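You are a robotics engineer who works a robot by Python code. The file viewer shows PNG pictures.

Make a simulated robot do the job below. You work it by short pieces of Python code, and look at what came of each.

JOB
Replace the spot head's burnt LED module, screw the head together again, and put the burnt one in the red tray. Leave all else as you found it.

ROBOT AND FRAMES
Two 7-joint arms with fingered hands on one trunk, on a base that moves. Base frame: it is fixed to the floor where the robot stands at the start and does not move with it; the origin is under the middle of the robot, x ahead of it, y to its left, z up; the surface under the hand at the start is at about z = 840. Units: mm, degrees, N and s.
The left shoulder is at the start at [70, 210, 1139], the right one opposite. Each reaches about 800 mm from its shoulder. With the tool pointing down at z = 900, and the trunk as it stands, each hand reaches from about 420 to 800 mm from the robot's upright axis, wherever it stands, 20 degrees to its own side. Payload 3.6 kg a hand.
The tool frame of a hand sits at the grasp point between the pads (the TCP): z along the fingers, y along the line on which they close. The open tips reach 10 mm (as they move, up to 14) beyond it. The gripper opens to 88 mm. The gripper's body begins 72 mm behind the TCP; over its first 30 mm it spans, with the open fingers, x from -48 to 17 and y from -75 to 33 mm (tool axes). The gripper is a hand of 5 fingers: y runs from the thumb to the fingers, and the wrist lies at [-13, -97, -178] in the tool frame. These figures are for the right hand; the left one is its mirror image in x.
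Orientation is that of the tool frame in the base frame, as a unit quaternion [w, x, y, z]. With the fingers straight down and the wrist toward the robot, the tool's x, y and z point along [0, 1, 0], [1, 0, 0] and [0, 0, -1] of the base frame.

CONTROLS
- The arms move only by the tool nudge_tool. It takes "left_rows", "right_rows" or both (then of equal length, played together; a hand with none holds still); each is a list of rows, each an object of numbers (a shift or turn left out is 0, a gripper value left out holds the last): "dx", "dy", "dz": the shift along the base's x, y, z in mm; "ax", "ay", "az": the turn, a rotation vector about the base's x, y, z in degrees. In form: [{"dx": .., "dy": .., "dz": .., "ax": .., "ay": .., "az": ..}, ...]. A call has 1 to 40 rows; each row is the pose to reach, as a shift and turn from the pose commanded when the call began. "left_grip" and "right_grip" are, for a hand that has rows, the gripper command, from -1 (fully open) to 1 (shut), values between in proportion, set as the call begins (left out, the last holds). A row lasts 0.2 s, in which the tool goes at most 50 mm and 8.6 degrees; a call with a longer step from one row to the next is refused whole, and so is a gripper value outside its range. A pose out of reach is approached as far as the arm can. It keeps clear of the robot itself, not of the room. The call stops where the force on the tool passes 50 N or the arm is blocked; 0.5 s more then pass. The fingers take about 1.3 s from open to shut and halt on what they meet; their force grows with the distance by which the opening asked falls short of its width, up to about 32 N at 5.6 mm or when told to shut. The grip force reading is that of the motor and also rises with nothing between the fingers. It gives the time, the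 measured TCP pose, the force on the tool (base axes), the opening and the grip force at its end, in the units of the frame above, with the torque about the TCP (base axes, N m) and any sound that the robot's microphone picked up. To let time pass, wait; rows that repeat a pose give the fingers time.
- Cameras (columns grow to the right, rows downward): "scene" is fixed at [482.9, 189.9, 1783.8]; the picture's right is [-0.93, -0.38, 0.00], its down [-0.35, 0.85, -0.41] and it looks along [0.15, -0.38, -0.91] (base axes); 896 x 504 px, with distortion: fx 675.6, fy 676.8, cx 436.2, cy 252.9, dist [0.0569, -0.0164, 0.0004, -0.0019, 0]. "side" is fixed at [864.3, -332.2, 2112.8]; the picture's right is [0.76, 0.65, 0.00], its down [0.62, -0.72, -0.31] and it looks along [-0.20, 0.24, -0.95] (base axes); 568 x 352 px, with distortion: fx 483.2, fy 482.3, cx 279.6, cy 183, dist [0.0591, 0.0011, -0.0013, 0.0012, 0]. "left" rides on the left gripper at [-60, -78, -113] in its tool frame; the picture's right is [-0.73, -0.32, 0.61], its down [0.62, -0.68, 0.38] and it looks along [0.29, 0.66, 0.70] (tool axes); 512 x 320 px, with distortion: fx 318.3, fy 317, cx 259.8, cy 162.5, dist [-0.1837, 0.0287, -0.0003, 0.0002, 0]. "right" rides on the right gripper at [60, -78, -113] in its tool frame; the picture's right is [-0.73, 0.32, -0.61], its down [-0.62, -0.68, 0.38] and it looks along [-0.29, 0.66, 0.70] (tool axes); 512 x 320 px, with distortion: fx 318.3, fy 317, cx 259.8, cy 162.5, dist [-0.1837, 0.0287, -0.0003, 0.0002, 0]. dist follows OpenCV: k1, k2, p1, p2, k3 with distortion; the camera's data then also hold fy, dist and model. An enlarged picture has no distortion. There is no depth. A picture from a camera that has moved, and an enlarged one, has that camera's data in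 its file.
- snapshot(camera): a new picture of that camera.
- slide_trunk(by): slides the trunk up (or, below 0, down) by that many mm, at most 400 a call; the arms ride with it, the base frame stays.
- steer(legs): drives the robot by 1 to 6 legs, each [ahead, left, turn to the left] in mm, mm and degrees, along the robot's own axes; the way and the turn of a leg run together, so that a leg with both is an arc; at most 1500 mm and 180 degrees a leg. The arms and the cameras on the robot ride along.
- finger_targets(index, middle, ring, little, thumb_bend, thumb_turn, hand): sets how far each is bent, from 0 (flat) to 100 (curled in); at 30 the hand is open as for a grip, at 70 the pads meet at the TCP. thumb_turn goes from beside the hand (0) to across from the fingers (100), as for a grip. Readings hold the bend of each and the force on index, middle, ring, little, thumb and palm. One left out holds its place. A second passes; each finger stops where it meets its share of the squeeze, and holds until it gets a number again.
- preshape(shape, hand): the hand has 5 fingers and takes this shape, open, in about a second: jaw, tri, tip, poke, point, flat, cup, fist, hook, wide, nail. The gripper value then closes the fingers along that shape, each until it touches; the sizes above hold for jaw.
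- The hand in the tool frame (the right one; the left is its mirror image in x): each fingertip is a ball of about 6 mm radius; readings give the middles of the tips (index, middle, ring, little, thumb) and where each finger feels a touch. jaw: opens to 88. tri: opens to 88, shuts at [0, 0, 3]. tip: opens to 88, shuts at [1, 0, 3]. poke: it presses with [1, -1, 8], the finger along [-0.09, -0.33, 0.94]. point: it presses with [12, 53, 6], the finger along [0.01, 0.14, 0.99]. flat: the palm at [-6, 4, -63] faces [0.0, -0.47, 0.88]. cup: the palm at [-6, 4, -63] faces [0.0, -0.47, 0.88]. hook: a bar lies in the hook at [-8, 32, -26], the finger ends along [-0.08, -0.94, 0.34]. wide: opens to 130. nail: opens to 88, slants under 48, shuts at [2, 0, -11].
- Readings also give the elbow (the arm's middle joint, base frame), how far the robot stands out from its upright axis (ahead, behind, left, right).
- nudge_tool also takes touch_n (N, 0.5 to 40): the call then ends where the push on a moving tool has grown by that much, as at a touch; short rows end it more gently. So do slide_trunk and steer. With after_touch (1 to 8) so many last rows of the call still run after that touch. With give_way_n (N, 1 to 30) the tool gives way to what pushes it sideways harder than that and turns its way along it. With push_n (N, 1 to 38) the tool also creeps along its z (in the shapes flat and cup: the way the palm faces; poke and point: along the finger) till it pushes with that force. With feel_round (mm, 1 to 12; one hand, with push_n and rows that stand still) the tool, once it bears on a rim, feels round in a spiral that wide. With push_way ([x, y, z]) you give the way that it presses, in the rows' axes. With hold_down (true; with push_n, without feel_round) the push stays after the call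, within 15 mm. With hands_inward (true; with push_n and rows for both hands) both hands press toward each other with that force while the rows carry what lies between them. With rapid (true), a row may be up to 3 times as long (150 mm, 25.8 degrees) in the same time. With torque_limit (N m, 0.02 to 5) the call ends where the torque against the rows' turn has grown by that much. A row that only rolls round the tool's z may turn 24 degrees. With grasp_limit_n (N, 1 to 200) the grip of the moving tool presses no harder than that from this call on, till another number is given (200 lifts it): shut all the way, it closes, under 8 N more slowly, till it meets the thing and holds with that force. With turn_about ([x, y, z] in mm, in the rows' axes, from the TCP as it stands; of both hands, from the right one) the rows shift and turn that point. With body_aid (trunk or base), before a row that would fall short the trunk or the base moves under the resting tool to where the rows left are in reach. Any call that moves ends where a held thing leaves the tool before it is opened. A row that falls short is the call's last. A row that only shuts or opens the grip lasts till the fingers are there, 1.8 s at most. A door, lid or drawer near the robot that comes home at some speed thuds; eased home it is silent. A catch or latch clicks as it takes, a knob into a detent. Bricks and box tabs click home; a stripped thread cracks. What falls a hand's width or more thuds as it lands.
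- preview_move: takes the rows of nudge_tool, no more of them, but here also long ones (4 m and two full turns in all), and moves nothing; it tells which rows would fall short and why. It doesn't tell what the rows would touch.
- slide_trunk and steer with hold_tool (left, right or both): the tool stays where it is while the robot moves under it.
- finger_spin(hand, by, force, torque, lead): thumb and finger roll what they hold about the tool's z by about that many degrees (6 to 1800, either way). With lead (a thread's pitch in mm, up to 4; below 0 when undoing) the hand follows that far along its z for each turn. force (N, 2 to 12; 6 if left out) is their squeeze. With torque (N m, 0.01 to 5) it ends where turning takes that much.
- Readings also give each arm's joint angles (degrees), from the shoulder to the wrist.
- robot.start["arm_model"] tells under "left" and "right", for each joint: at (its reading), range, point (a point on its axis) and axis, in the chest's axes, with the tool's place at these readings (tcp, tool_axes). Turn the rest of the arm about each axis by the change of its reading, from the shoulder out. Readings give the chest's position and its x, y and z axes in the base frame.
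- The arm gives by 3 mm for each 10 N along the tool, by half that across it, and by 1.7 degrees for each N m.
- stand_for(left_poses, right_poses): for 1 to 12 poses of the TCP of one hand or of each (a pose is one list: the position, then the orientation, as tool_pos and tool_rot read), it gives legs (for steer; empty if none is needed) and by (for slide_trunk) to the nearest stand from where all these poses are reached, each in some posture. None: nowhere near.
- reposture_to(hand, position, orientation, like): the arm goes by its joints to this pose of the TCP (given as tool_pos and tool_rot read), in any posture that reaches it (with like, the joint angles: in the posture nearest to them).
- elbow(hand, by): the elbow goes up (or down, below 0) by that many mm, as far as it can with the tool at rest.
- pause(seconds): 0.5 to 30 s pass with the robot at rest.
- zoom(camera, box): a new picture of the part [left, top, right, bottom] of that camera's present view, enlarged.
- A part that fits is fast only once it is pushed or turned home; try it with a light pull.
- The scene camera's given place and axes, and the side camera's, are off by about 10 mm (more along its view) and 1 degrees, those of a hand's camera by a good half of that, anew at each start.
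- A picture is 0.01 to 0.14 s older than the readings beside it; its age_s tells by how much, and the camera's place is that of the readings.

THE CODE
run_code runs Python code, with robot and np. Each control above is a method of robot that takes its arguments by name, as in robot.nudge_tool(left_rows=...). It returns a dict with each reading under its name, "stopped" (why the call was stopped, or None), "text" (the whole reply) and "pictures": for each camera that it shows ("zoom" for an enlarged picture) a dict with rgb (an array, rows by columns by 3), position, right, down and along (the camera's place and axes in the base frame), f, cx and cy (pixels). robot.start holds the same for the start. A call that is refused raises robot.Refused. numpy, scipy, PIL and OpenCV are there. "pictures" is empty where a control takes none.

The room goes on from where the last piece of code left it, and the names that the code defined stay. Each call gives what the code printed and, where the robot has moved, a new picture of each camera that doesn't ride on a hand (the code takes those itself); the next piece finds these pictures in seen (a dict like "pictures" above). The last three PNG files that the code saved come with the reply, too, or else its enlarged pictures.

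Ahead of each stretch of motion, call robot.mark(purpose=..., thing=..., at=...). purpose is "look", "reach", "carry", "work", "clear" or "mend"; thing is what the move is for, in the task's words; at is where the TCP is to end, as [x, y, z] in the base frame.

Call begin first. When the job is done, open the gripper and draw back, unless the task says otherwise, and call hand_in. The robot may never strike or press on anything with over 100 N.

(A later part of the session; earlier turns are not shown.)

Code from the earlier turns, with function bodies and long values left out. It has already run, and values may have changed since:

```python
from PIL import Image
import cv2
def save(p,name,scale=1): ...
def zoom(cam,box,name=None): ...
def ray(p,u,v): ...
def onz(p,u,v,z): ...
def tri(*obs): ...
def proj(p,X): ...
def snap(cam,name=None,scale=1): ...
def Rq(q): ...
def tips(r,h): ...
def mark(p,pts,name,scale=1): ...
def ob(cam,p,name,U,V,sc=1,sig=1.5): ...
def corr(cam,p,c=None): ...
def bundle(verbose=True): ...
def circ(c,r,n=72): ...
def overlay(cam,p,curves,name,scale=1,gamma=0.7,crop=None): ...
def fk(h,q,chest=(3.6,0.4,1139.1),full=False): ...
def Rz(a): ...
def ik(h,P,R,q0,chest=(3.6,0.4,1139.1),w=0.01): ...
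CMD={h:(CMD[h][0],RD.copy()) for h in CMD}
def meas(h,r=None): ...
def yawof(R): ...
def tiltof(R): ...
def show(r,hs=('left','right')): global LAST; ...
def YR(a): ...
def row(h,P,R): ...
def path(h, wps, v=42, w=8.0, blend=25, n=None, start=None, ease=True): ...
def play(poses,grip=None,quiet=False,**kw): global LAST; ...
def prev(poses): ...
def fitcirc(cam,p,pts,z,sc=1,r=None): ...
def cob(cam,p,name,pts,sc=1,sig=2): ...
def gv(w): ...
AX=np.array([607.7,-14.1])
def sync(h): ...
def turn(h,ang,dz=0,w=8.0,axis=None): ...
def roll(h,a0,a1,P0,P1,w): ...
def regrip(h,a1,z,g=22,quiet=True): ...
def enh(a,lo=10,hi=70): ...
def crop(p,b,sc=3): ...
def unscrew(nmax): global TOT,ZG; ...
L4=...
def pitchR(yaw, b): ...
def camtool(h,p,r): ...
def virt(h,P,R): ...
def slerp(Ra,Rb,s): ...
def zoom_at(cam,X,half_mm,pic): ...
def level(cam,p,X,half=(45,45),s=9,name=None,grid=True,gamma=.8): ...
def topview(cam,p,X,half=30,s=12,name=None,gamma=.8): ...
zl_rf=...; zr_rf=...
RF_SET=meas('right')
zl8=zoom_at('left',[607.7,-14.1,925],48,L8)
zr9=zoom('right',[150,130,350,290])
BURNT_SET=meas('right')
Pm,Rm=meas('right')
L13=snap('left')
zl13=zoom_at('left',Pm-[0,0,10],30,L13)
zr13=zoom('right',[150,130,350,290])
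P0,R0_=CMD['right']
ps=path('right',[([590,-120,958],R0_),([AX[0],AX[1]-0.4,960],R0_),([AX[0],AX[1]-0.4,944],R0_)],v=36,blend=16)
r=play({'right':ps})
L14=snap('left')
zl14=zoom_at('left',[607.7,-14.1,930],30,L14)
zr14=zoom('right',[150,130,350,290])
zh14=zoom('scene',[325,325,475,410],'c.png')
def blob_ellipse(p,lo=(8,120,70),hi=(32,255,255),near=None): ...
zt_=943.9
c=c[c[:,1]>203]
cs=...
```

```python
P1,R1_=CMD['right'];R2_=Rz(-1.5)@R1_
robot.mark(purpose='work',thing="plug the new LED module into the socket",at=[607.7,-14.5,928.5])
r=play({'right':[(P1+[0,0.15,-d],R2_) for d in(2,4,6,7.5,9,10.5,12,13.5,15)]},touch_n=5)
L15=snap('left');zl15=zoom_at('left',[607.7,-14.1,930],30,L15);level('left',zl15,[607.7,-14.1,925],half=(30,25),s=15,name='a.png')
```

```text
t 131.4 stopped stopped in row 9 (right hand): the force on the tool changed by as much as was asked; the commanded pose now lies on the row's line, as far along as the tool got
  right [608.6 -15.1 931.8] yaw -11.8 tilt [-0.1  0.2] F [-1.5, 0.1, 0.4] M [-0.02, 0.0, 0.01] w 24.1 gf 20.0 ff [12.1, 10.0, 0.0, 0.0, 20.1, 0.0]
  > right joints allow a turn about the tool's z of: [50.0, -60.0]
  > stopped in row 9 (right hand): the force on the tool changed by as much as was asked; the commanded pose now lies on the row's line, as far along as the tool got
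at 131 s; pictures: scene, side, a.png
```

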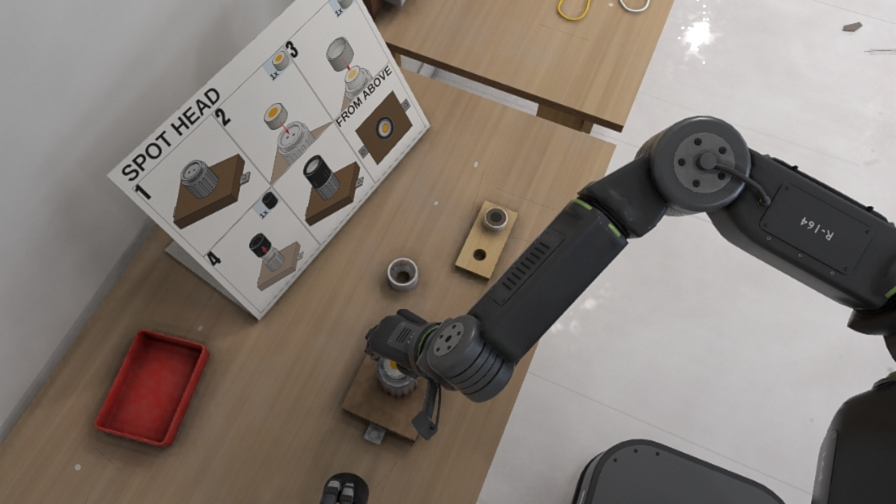

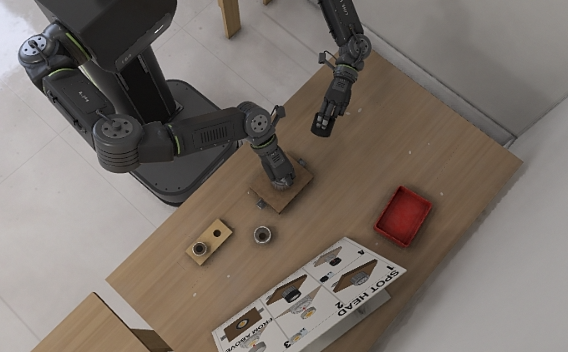

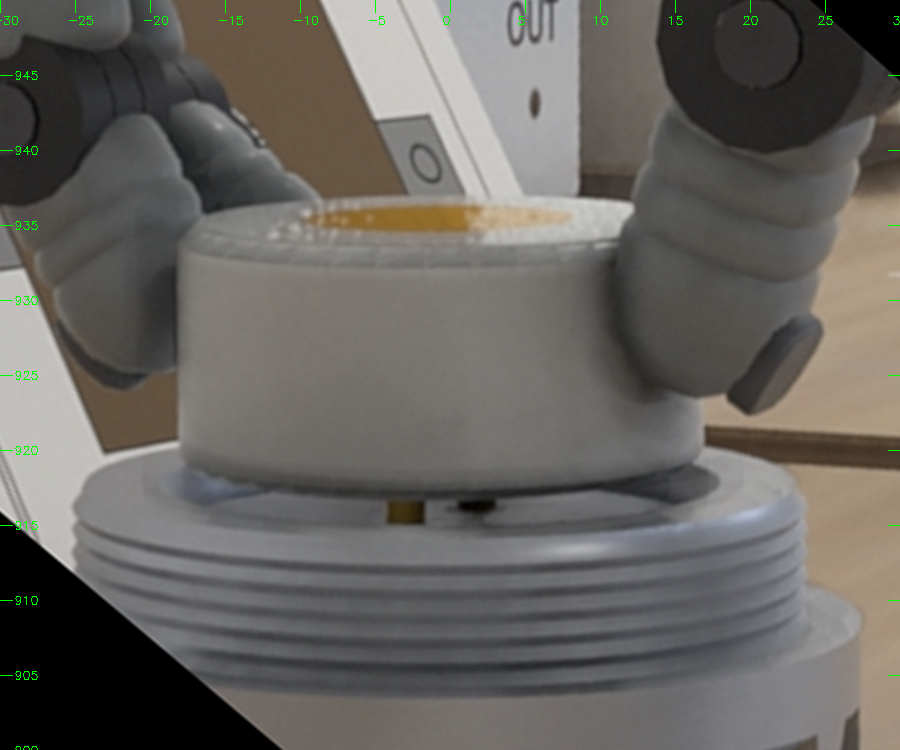

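```python
r=play({'right':[CMD['right']]*6},push_n=20);print(r['right_fingertips'])
L16=snap('left');zl16=zoom_at('left',[607.7,-14.1,930],30,L16)
a=level('left',zl16,[607.7,-14.1,925],half=(30,25),s=12);b=level('left',zl8,[607.7,-14.1,925],half=(30,25),s=12)
Image.fromarray(np.hstack([a,b])).save('a.png')
```

```text
t 132.8 stopped None
  right [608.  -14.4 925.8] yaw -11.8 tilt [ 0.2 -0.3] F [1.1, -0.4, 17.9] M [0.01, 0.01, 0.0] w 24.7 gf 19.8 ff [13.6, 12.5, 0.0, 0.1, 21.3, 0.1]
  > right joints allow a turn about the tool's z of: [50.0, -60.0]
  > heard: snap
[[7.7, 18.3, 3.9], [-5.5, 18.5, 2.2], [-20.3, -3.5, -54.5], [-30.9, -4.5, -58.9], [-0.3, -20.7, 1.5]]
at 133 s; pictures: scene, side, a.png
```

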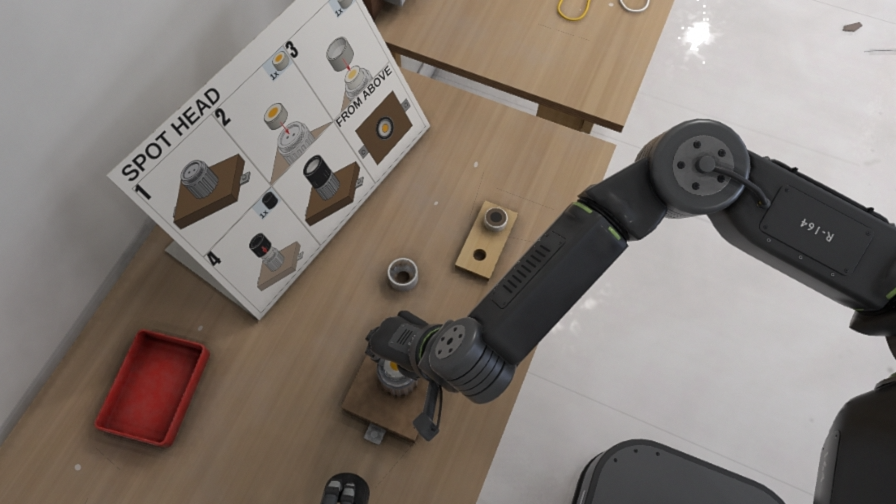

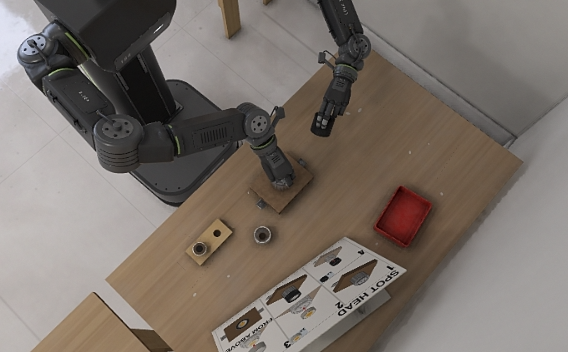

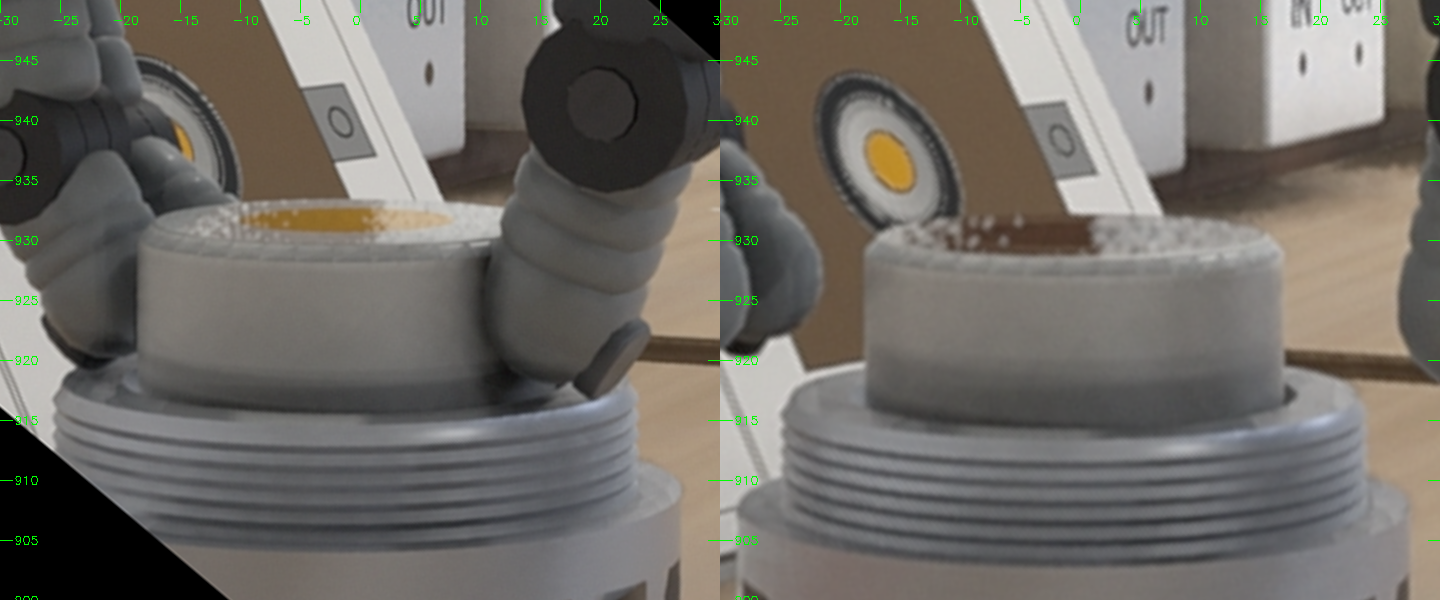

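```python
r=robot.snapshot(camera='right');print([k for k in r.keys()]);print(r['text'][:600])
```

```text
['stopped', 'text', 'taken', 'pictures']
taken
at 133 s; pictures: none, as the robot has not moved
```

```python
P1,R1_=CMD['right']
robot.mark(purpose='work',thing="try the new LED module with a light pull",at=[608.,-14.4,928.5])
r=play({'right':[(P1+[0,0,1.5],R1_)]*2})
```

```text
t 133.5 stopped None
  right [607.8 -14.1 925.9] yaw -11.8 tilt [ 0.1 -0.3] F [0.4, -0.3, 16.4] M [0.01, -0.03, -0.01] w 24.7 gf 19.8 ff [11.4, 11.4, 0.1, 0.1, 19.9, 0.1]
  > right joints allow a turn about the tool's z of: [50.0, -60.0]
at 134 s; pictures: scene, side
```

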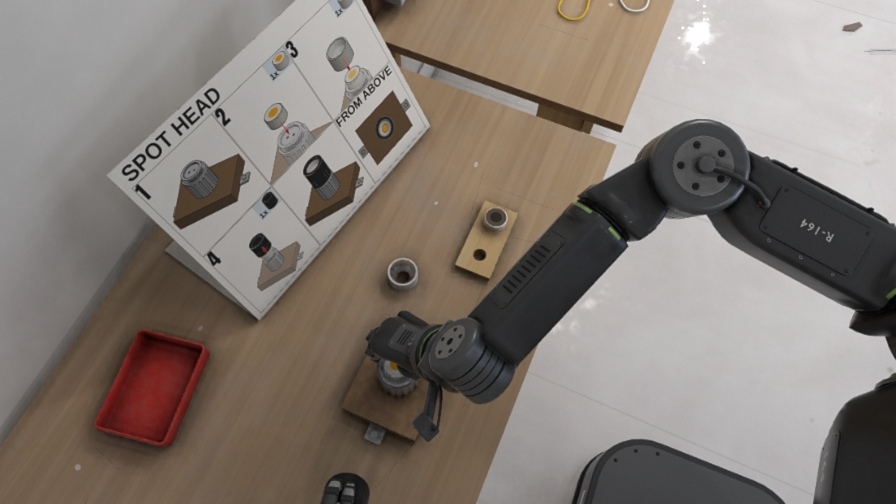

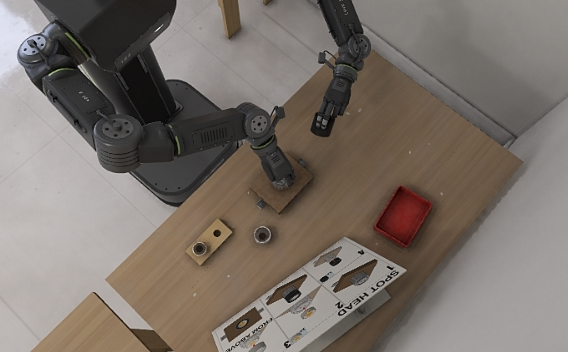

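```python
P1,R1_=CMD['right']
r=play({'right':[(P1+[0,0,d],R1_) for d in(3,6,7.5,7.5,7.5)]})
L17=snap('left');zl17=zoom_at('left',[607.7,-14.1,930],30,L17)
a=level('left',zl17,[607.7,-14.1,925],half=(30,25),s=12);b=level('left',zl16,[607.7,-14.1,925],half=(30,25),s=12)
Image.fromarray(np.hstack([a,b])).save('a.png')
```

```text
t 134.6 stopped None
  right [607.4 -15.5 928.5] yaw -11.6 tilt [-0.1 -0.2] F [-0.1, 0.5, 3.0] M [-0.01, -0.03, 0.0] w 23.7 gf 19.9 ff [10.6, 9.6, 0.0, 0.0, 18.2, 0.1]
  > right joints allow a turn about the tool's z of: [50.0, -60.0]
at 135 s; pictures: scene, side, a.png
```

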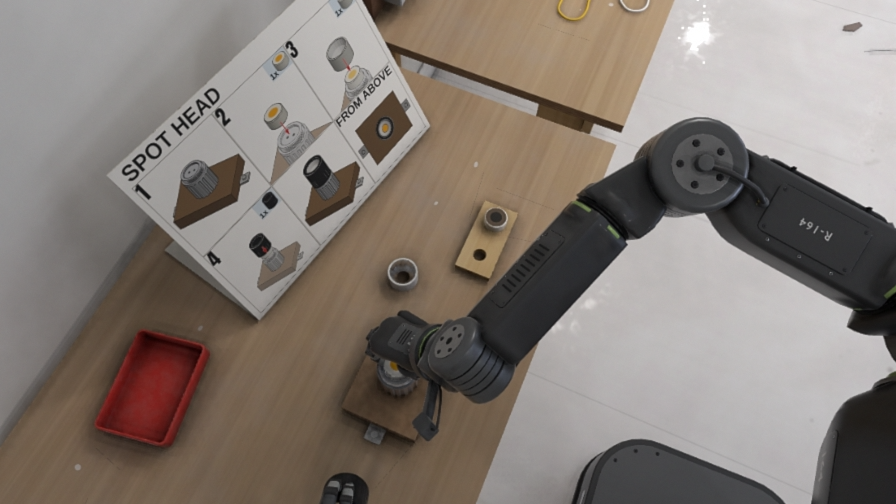

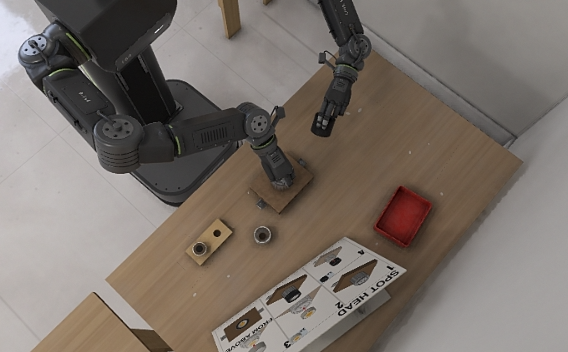

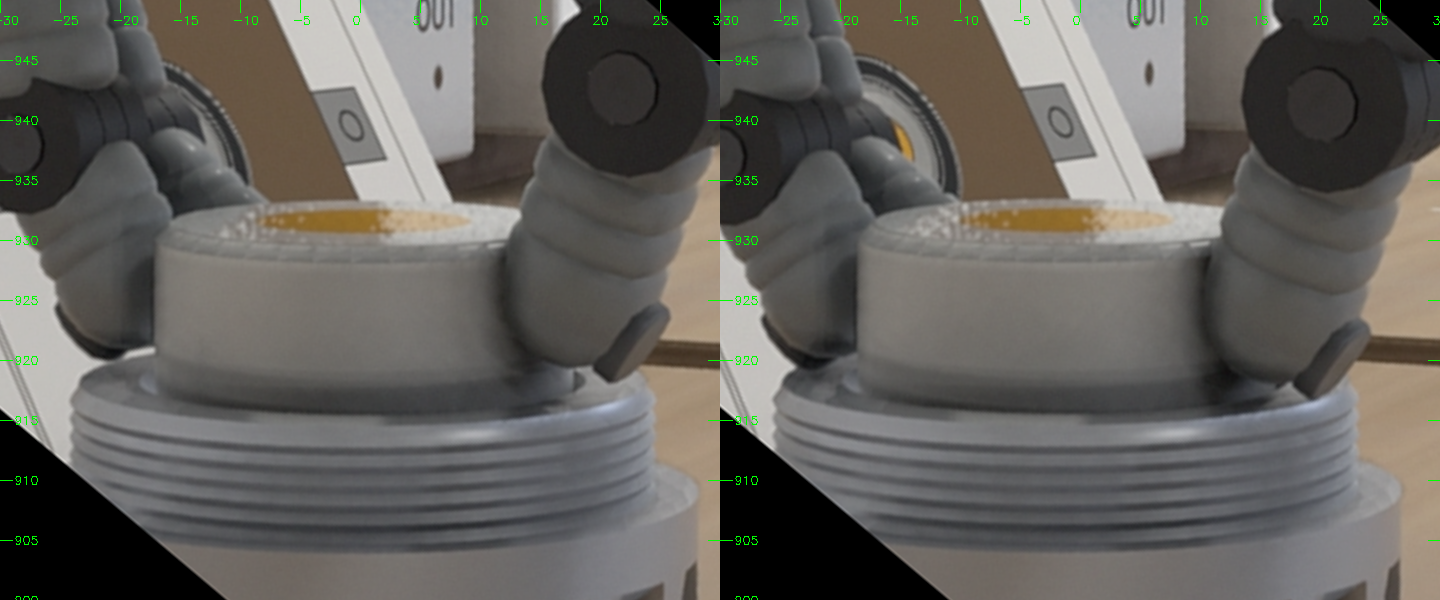

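```python
P1,R1_=CMD['right']
r=play({'right':[(P1+[0,0,2.5],R1_)]})
L17=snap('left');zl17=zoom_at('left',[607.7,-14.1,930],30,L17)
a=level('left',zl17,[607.7,-14.1,925],half=(30,25),s=12);b=level('left',zl16,[607.7,-14.1,925],half=(30,25),s=12)
Image.fromarray(np.hstack([a,b])).save('a.png')
zrf=zoom('scene',[330,235,480,320],'b.png')
```

```text
t 135.2 stopped None
  right [607.6 -15.6 929. ] yaw -11.6 tilt [-0.3 -0.1] F [-1.7, 2.0, -1.9] M [0.01, -0.03, 0.03] w 23.7 gf 20.1 ff [10.0, 9.1, 0.1, 0.1, 18.6, 0.0]
  > right joints allow a turn about the tool's z of: [50.0, -60.0]
at 135 s; pictures: scene, side, a.png, b.png
```

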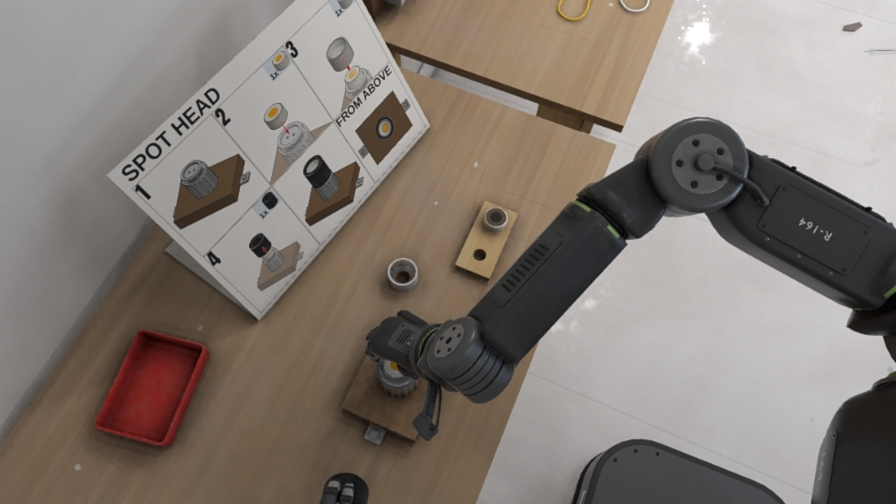

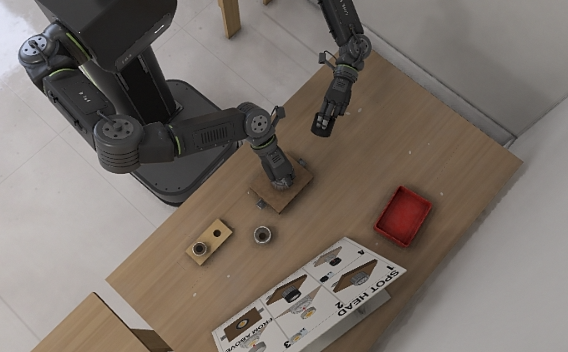

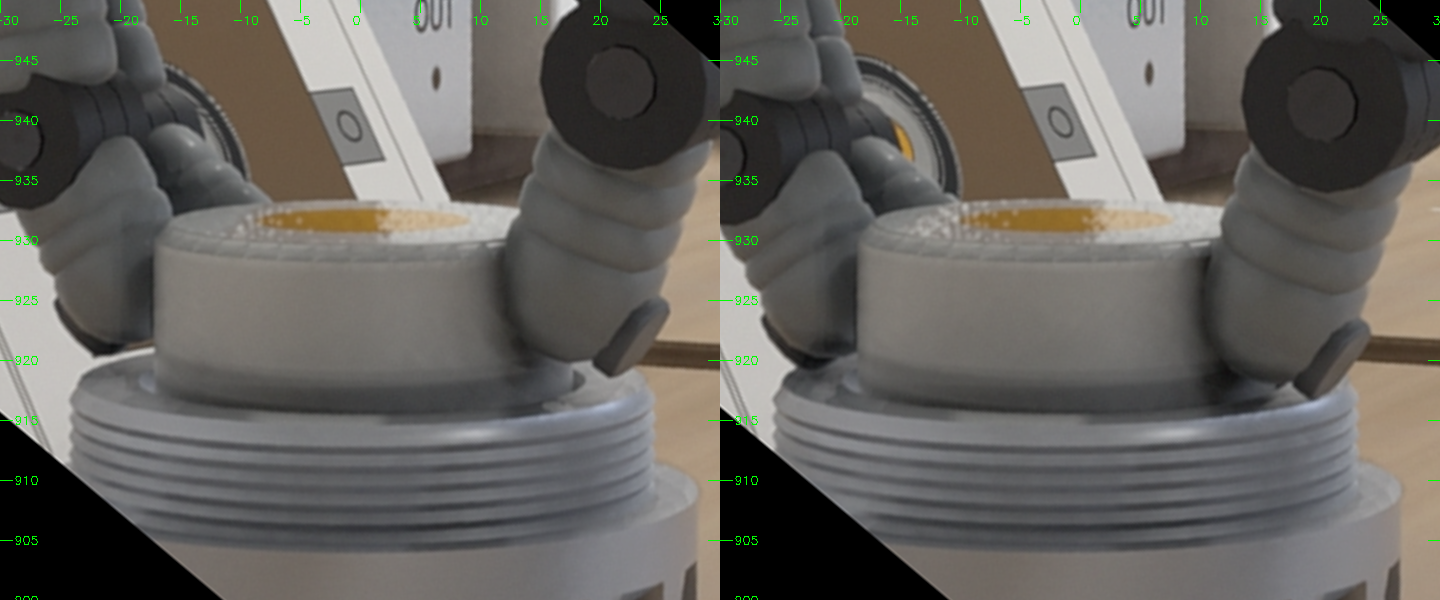

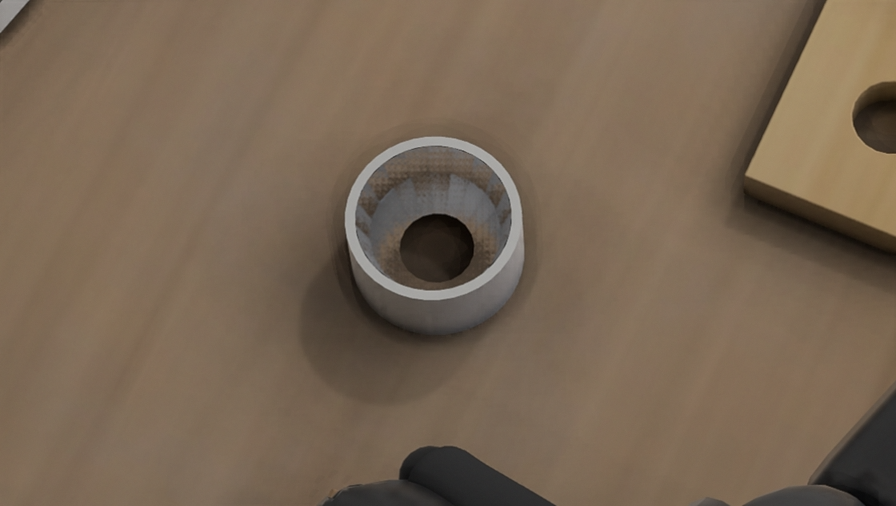

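```python
c=onz(corr('scene',zrf),434,218,864);print(c,RF_SET[0])
RFC=np.array([(c[0]+665)/2,(c[1]-160.3)/2])
robot.mark(purpose='clear',thing="the new LED module",at=[607.7,-14.5,965.])
r=play({'right':[CMD['right']]},grip={'right':gv(60)},quiet=True)
sync('right');P0,R0_=CMD['right']
robot.mark(purpose='reach',thing="the reflector",at=[float(RFC[0]),float(RFC[1]),854.5])
ps=path('right',[(P0+[0,0,40],R0_),([RFC[0],RFC[1],935],YR(5)),([RFC[0],RFC[1],875],YR(5))],v=36,blend=22)
ps=ps[:-1]+path('right',[([RFC[0],RFC[1],855],YR(5))],v=10,start=ps[-2],ease=False)
r=play({'right':ps})
zr18=zoom('right',[150,130,350,290])
Image.fromarray(np.hstack([crop(zr_rf,[150,50,400,280],3),crop(zr18,[150,50,400,280],3)])).save('a.png')
zh18=zoom('scene',[325,325,475,410],'b.png')
```

```text
[ 664.3 -160.8  864. ] [ 665.  -160.3  853.8]
t 140.6 stopped None
  right [ 666.1 -161.4  854.5] yaw 4.8 tilt [-0.3  0.2] F [0.1, -0.1, -0.3] M [0.0, -0.02, 0.04] w 60.9 gf 0.1 ff [0.0, 0.0, 0.1, 0.0, 0.0, 0.0]
  > right joints allow a turn about the tool's z of: [80.0, -20.0]
at 141 s; pictures: scene, side, a.png, b.png
```

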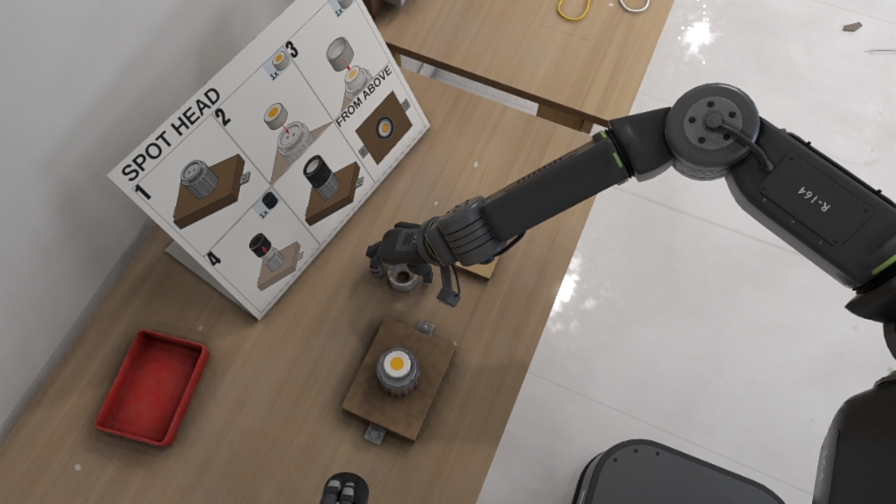

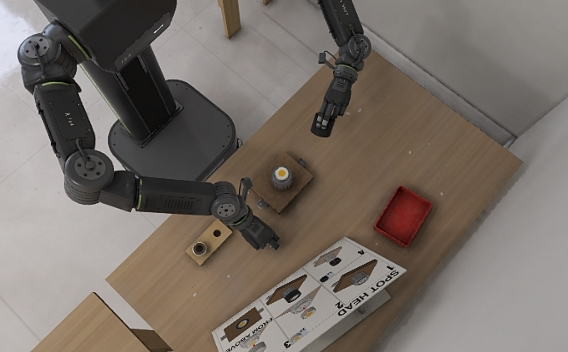

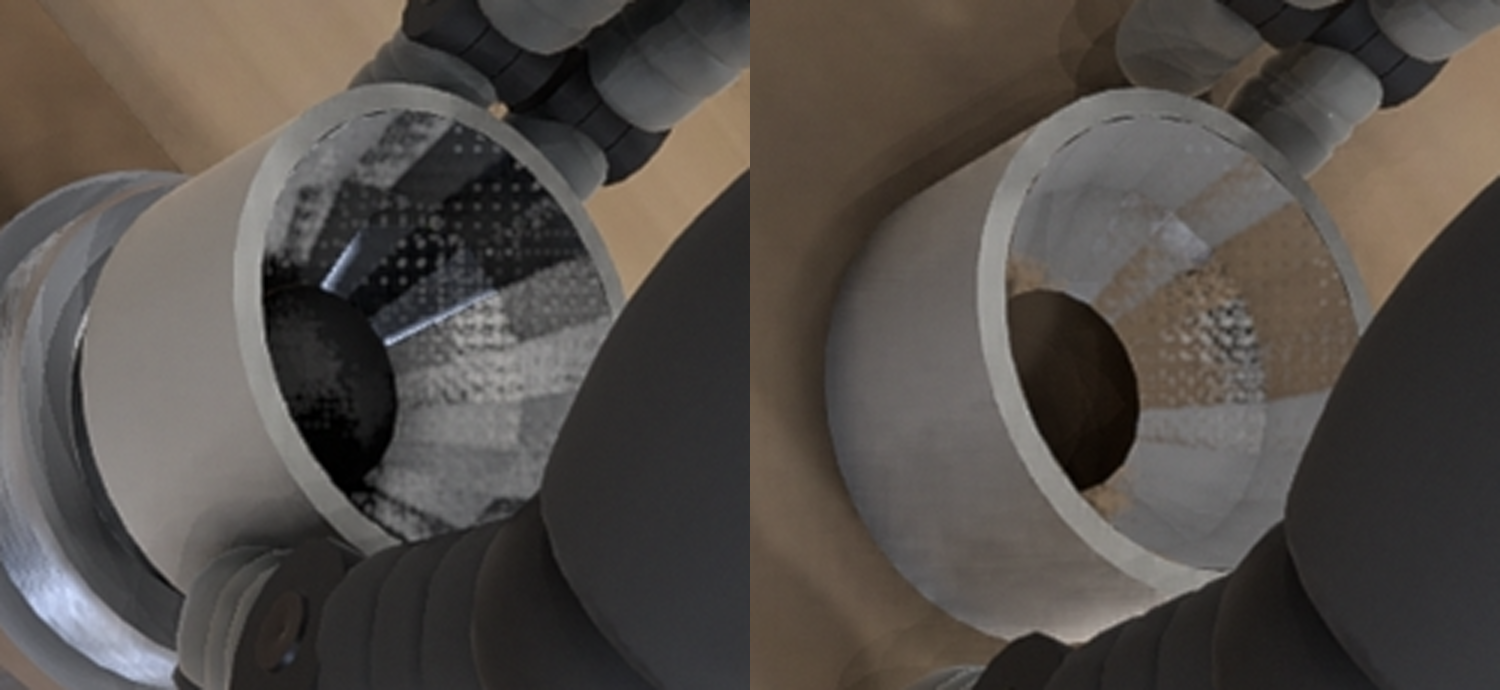

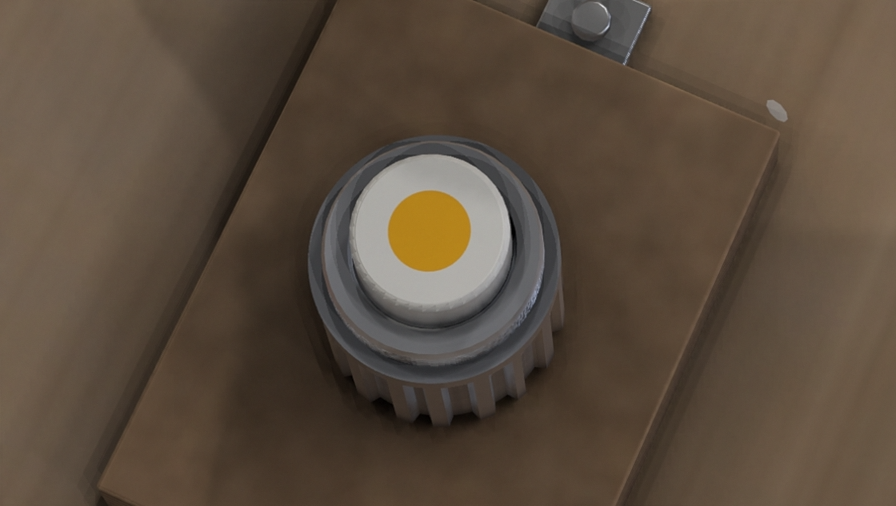

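```python
r=play({'right':[CMD['right']]},grip={'right':1},grasp_limit_n=8)
P0,R0_=CMD['right']
robot.mark(purpose='carry',thing="the reflector, onto the new module",at=[607.,-14.5,941.])
ps=path('right',[(P0+[0,0,70],R0_),([630,-70,968],YR(10)),([607.2,-14.3,968],YR(12)),([607.2,-14.3,950],YR(12))],v=36,blend=16)
r=play({'right':ps})
L19=snap('left');zl19=zoom_at('left',[607.7,-14.1,935],36,L19);level('left',zl19,[607.7,-14.1,935],half=(35,30),s=13,name='a.png')
zh19=zoom('scene',[325,325,475,410]);zr19=zoom('right',[150,130,350,290])
zb=r['right_tool_pos'][2]-14.5
cs=[circ([607.6,-14.7,zb+24],22),circ([607.6,-14.7,zb],22),circ([607.6,-14.7,907.5],28)]
overlay('scene',zh19,cs,'b.png',2,crop=(550,200,1250,900))
overlay('right',zr19,cs,'c.png',3,crop=(300,150,1200,960))
```

```text
t 142.3 stopped None
  right [ 666.1 -161.3  854.6] yaw 4.8 tilt [-0.3  0.2] F [0.4, 0.1, -0.3] M [0.01, 0.0, 0.03] w 37.2 gf 8.0 ff [2.5, 2.2, 0.0, 0.1, 4.4, 0.0]
  > right joints allow a turn about the tool's z of: [80.0, -20.0]
t 144.9 stopped None
  right [606.5 -13.2 949.3] yaw 12.1 tilt [-0.1  0.4] F [-0.5, -0.9, -0.6] M [0.04, 0.0, -0.02] w 36.5 gf 6.1 ff [3.4, 2.4, 0.0, 0.0, 5.9, 0.0]
  > right joints allow a turn about the tool's z of: [80.0, -30.0]
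at 145 s; pictures: scene, side, a.png, b.png, c.png
```

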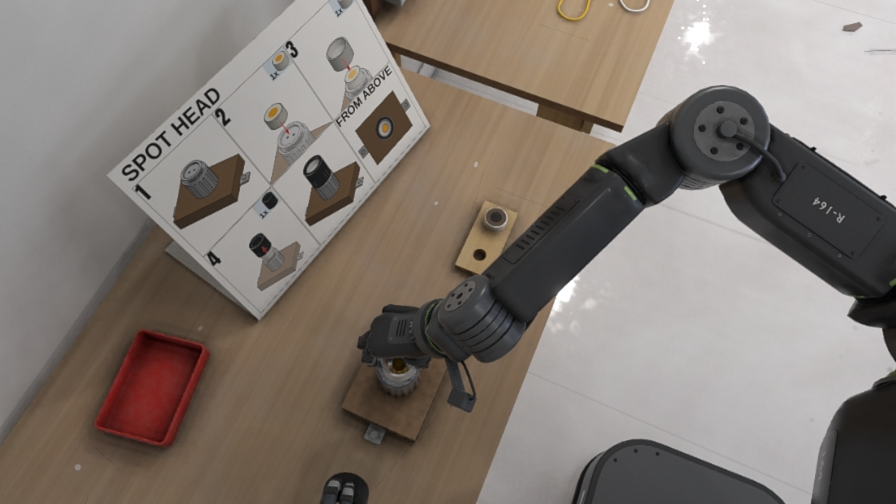

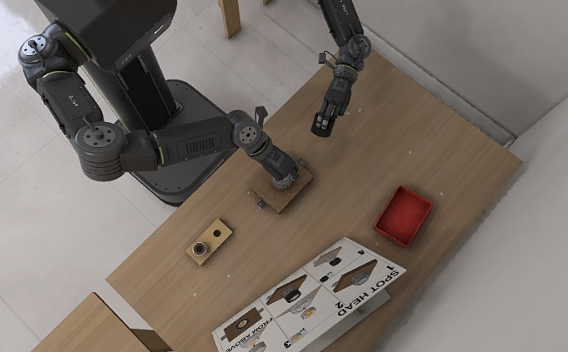

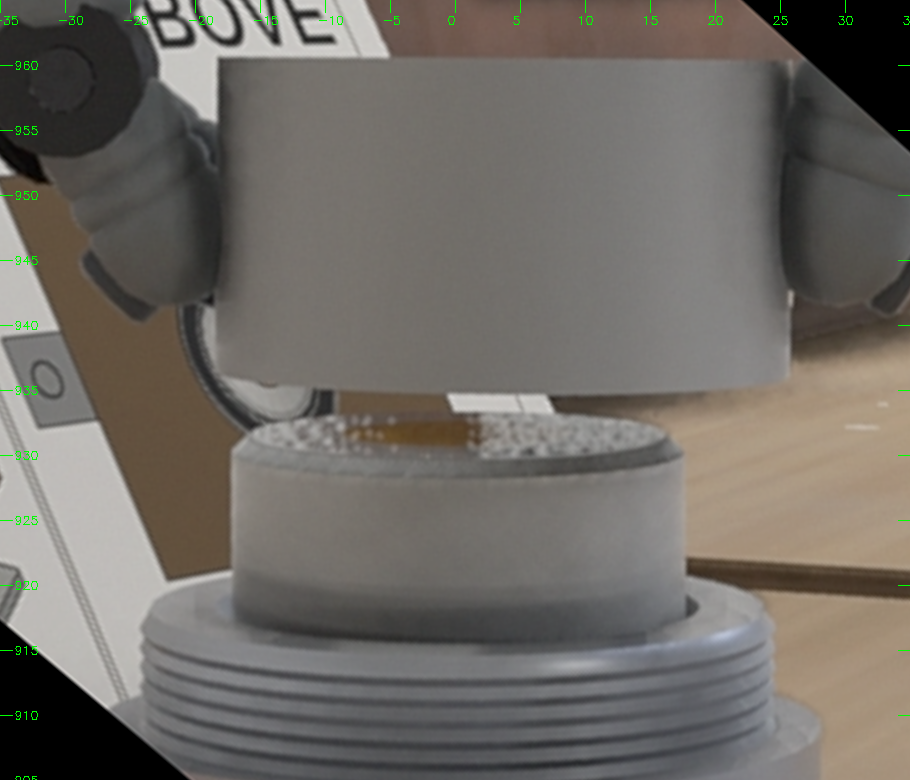

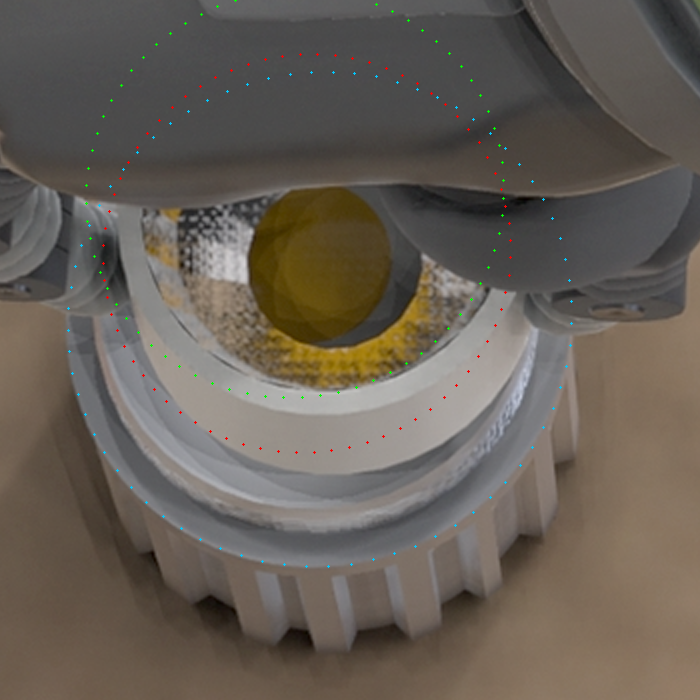

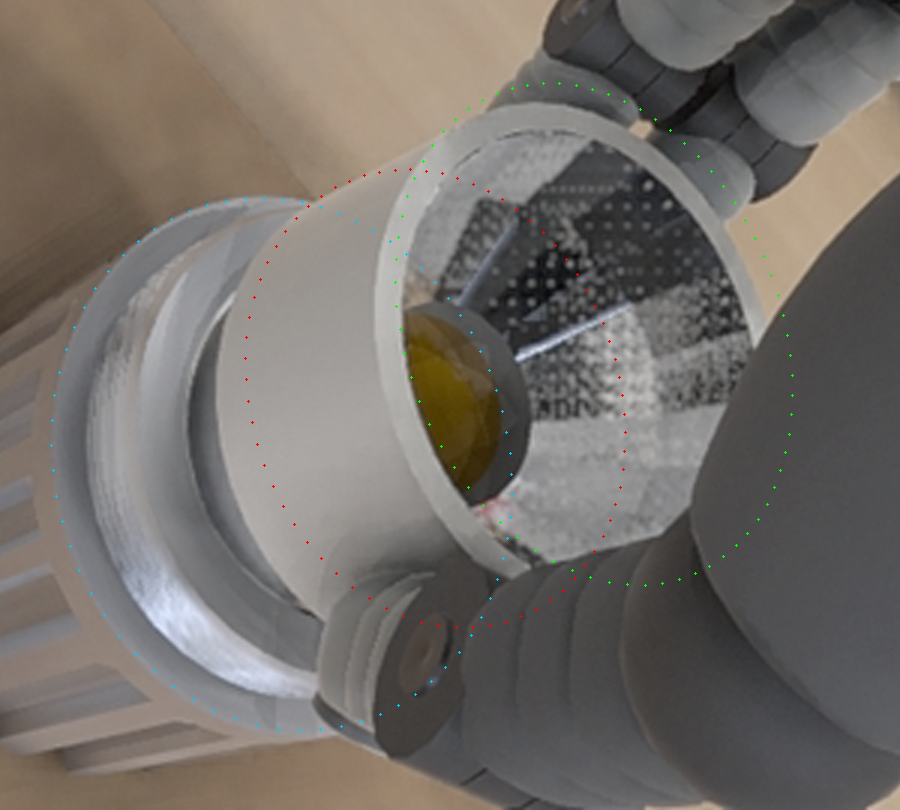

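```python
pts=[(118,215),(127,270),(160,340),(230,393),(320,413),(410,395),(480,345),(512,298)]
c,res=fitcirc('scene',zh19,[(u+550,v+200) for u,v in pts],959.2,2,r=22);print(c,res)
off=np.array([607.6,-14.7])-c[:2];print(off)
off=np.array([3.7,-0.5]) if np.linalg.norm(off-[3.7,-0.5])>1.5 else (off+[3.8,-0.5])/2
P1,R1_=CMD['right']
r=play({'right':[(P1+[off[0]*.6,off[1]*.6,-.5],R1_),(P1+[off[0],off[1],-2],R1_)]})
L19=snap('left');zl19=zoom_at('left',[607.7,-14.1,935],36,L19);level('left',zl19,[607.7,-14.1,935],half=(35,30),s=13,name='a.png')
zh19=zoom('scene',[325,325,475,410])
zb=932.8
cs=[circ([607.6,-14.7,zb+24],22),circ([607.6,-14.7,zb],22),circ([607.6,-14.7,907.5],28)]
overlay('scene',zh19,cs,'b.png',2,crop=(550,200,1250,900))
```

```text
[603.7 -14.3  20. ] [-0.1 -0.2  0.2  0.  -0.1  0.   0.  -0.1]
[ 3.9 -0.4]
t 145.6 stopped None
  right [612.2 -14.1 948.1] yaw 12.1 tilt [-0.1  0.4] F [0.4, -0.5, 0.5] M [-0.02, 0.0, 0.01] w 36.5 gf 5.8 ff [3.6, 2.4, 0.0, 0.0, 5.8, 0.1]
  > right joints allow a turn about the tool's z of: [80.0, -30.0]
at 146 s; pictures: scene, side, a.png, b.png
```

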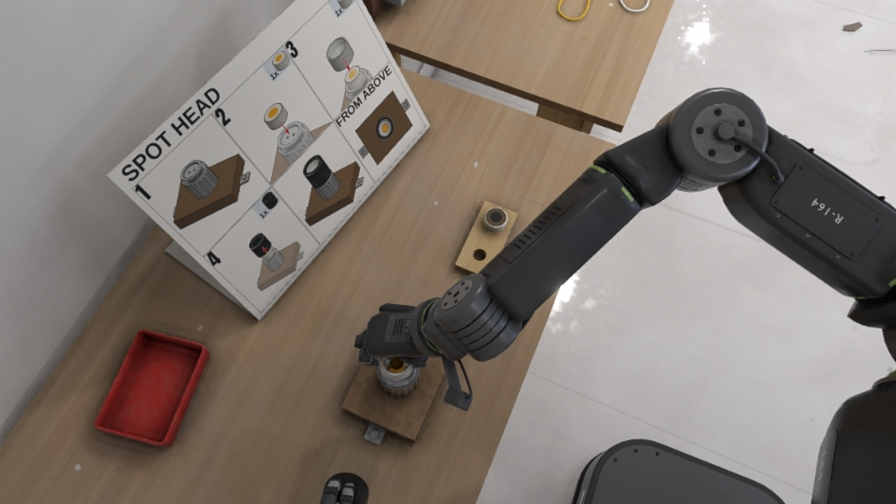

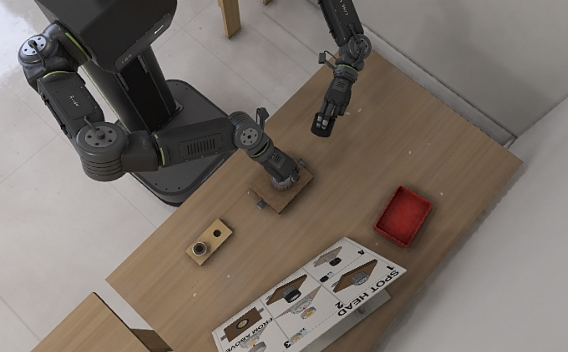

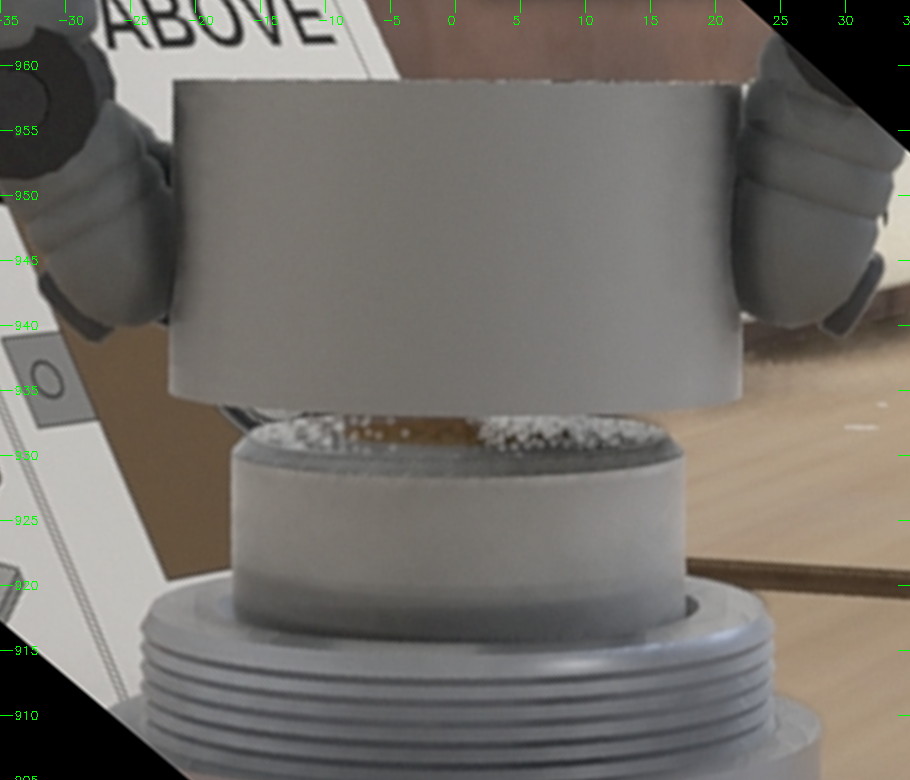

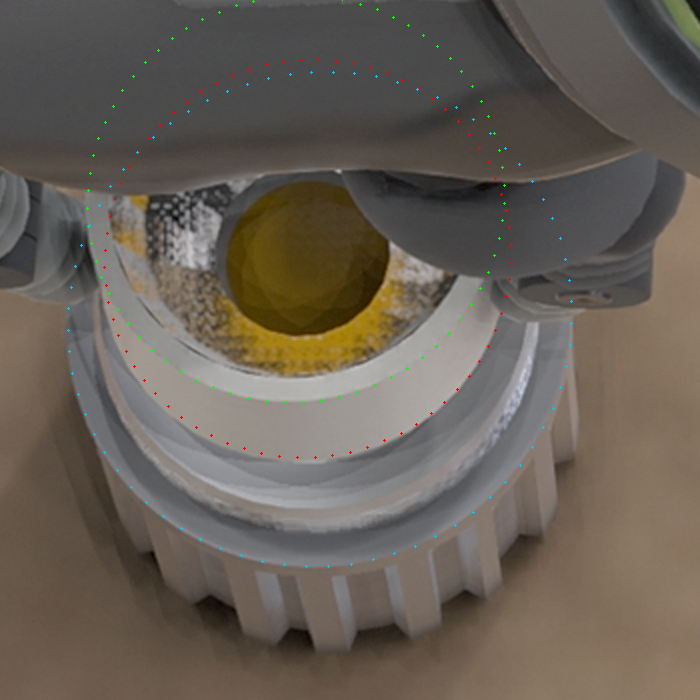

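```python
P1,R1_=CMD['right']
r=play({'right':[(P1+[0,-0.4,-d],R1_) for d in(1.5,3,4.5,6,7.5,9,10.5,12,13)]},touch_n=3)
L20=snap('left');zl20=zoom_at('left',[607.7,-14.1,935],36,L20)
a=level('left',zl20,[607.7,-14.1,930],half=(32,28),s=11);b=level('left',zl_rf,[607.7,-14.1,930],half=(32,28),s=11)
Image.fromarray(np.hstack([a,b])).save('a.png')
```

```text
t 147.8 stopped stopped in row 9 (right hand): the force on the tool changed by as much as was asked; the commanded pose now lies on the row's line, as far along as the tool got
  right [611.2 -14.7 940.3] yaw 12.1 tilt [-0.1  0.4] F [-1.0, -0.5, -0.6] M [0.04, 0.05, 0.01] w 36.2 gf 7.6 ff [3.5, 4.0, 0.1, 0.1, 8.6, 0.0]
  > right joints allow a turn about the tool's z of: [80.0, -30.0]
  > stopped in row 9 (right hand): the force on the tool changed by as much as was asked; the commanded pose now lies on the row's line, as far along as the tool got
at 148 s; pictures: scene, side, a.png
```

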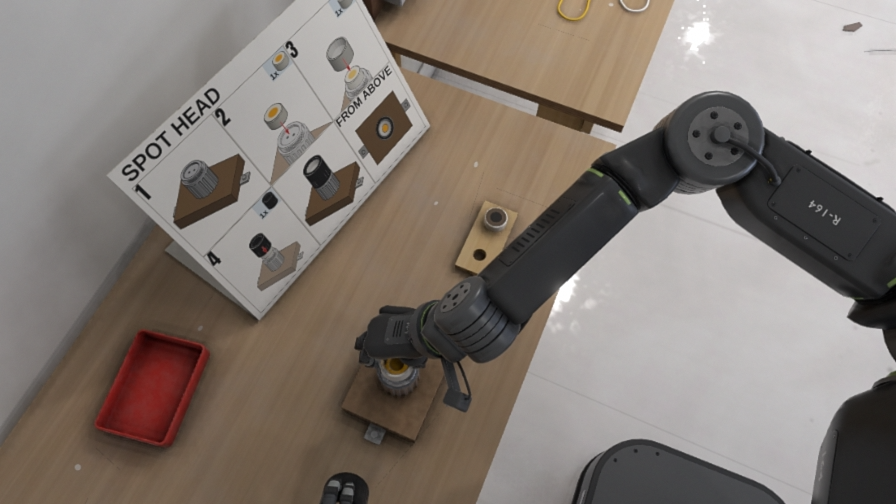

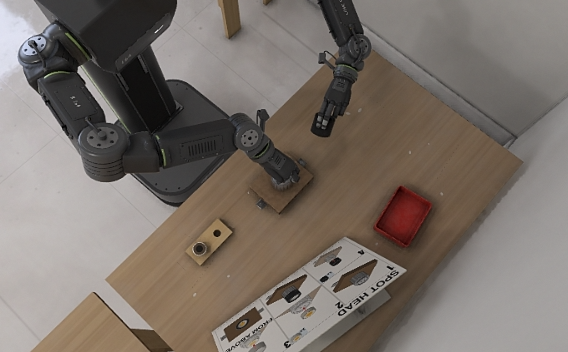

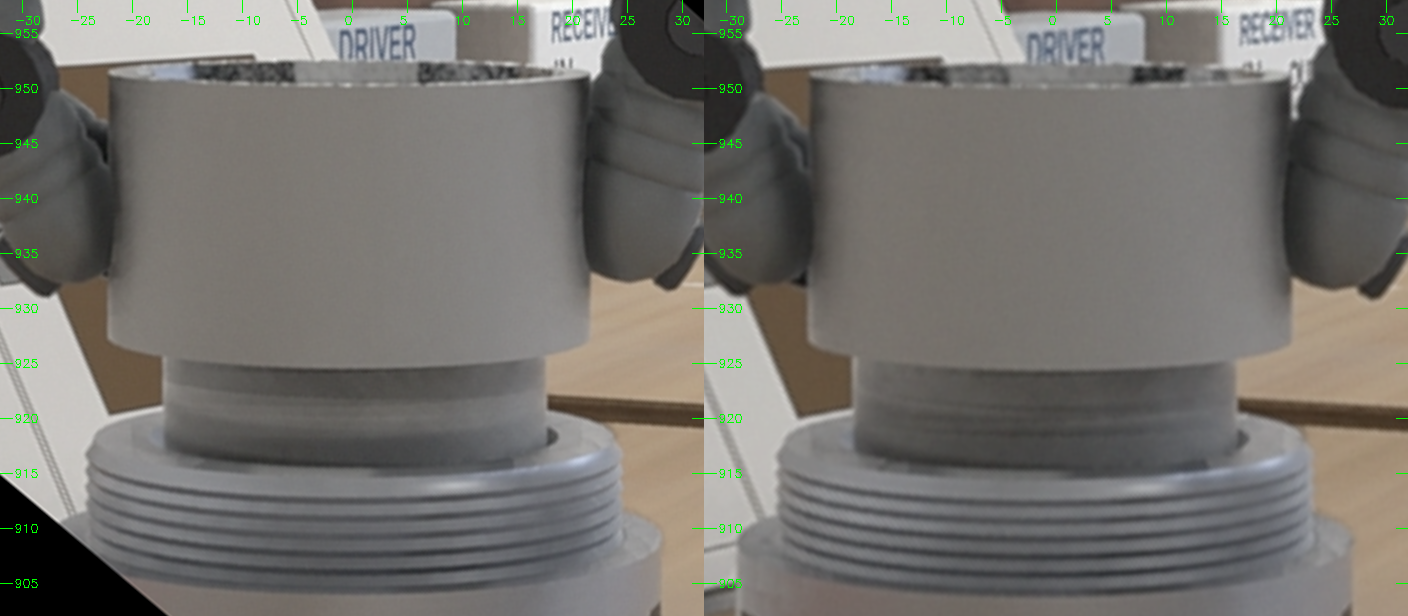

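```python
robot.mark(purpose='clear',thing="the reflector",at=[567.,-293.,895.])
r=play({'right':[CMD['right']]},grip={'right':gv(60)},quiet=True)
sync('right');P0,R0_=CMD['right']
BU=BURNT_SET[0]
pr=path('right',[(P0+[0,0,48],R0_),([BU[0],BU[1],960],YR(0)),([BU[0],BU[1],895],YR(0))],v=42,blend=26)
r=play({'right':pr})
zh21=zoom('scene',[325,325,475,410],'a.png')
sync('left')
Rb=YR(38);Ra=CMD['left'][1]
pl=path('left',[([600,95,1012],slerp(Ra,Rb,.45)),([606.4,-13.7,1015],Rb),([606.4,-13.7,998],Rb)],blend=25)
t=prev({'left':pl})
if t.startswith('every') and not r['stopped']:
    robot.mark(purpose='carry',thing="the bezel, back onto the spot head",at=[606.4,-13.7,950.])
    r=play({'left':pl});print(r['left_joint angles'],r['left_fingertips'])
    L22=snap('left')
    Image.fromarray(np.hstack([crop(L4,[190,130,430,320],3),crop(L22,[190,130,430,320],3)])).save('b.png')
    zs22=zoom('side',[235,145,330,205]);save(zs22,'c.png',2)
```

```text
t 152.5 stopped None
  right [ 568.2 -293.6  895.9] yaw 0.1 tilt [ 0.3 -0.2] F [0.1, -0.5, 1.6] M [-0.03, 0.05, 0.01] w 60.1 gf 0.0 ff [0.0, 0.0, 0.0, 0.0, 0.0, 0.0]
  > right joints allow a turn about the tool's z of: [90.0, -20.0]
every row is in reach
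left fingertips at the last pose, as now bent (base frame): [[633.0, -2.0, 996.0], [625.0, 10.0, 996.0], [590.0, 1.0, 1054.0], [584.0, 8.0, 1058.0], [581.0, -33.0, 997.0]]
t 157.0 stopped None
  left [606.3 -13.3 999.2] yaw 38.0 tilt [0.1 0.2] F [0.1, 0.5, -1.1] M [0.02, 0.01, 0.01] w 42.5 gf 18.2 ff [7.6, 9.4, 0.0, 0.0, 16.9, 0.0]
  > left joints allow a turn about the tool's z of: [140.0, -20.0]
[114.8, -3.1, -120.4, 68.1, 89.1, -80.8, 105.7] [[-7.9, 28.2, 3.1], [6.6, 28.5, 3.2], [20.9, -4.4, -54.5], [31.3, -5.3, -59.2], [0.6, -31.9, 2.2]]
at 157 s; pictures: scene, side, a.png, b.png, c.png
```

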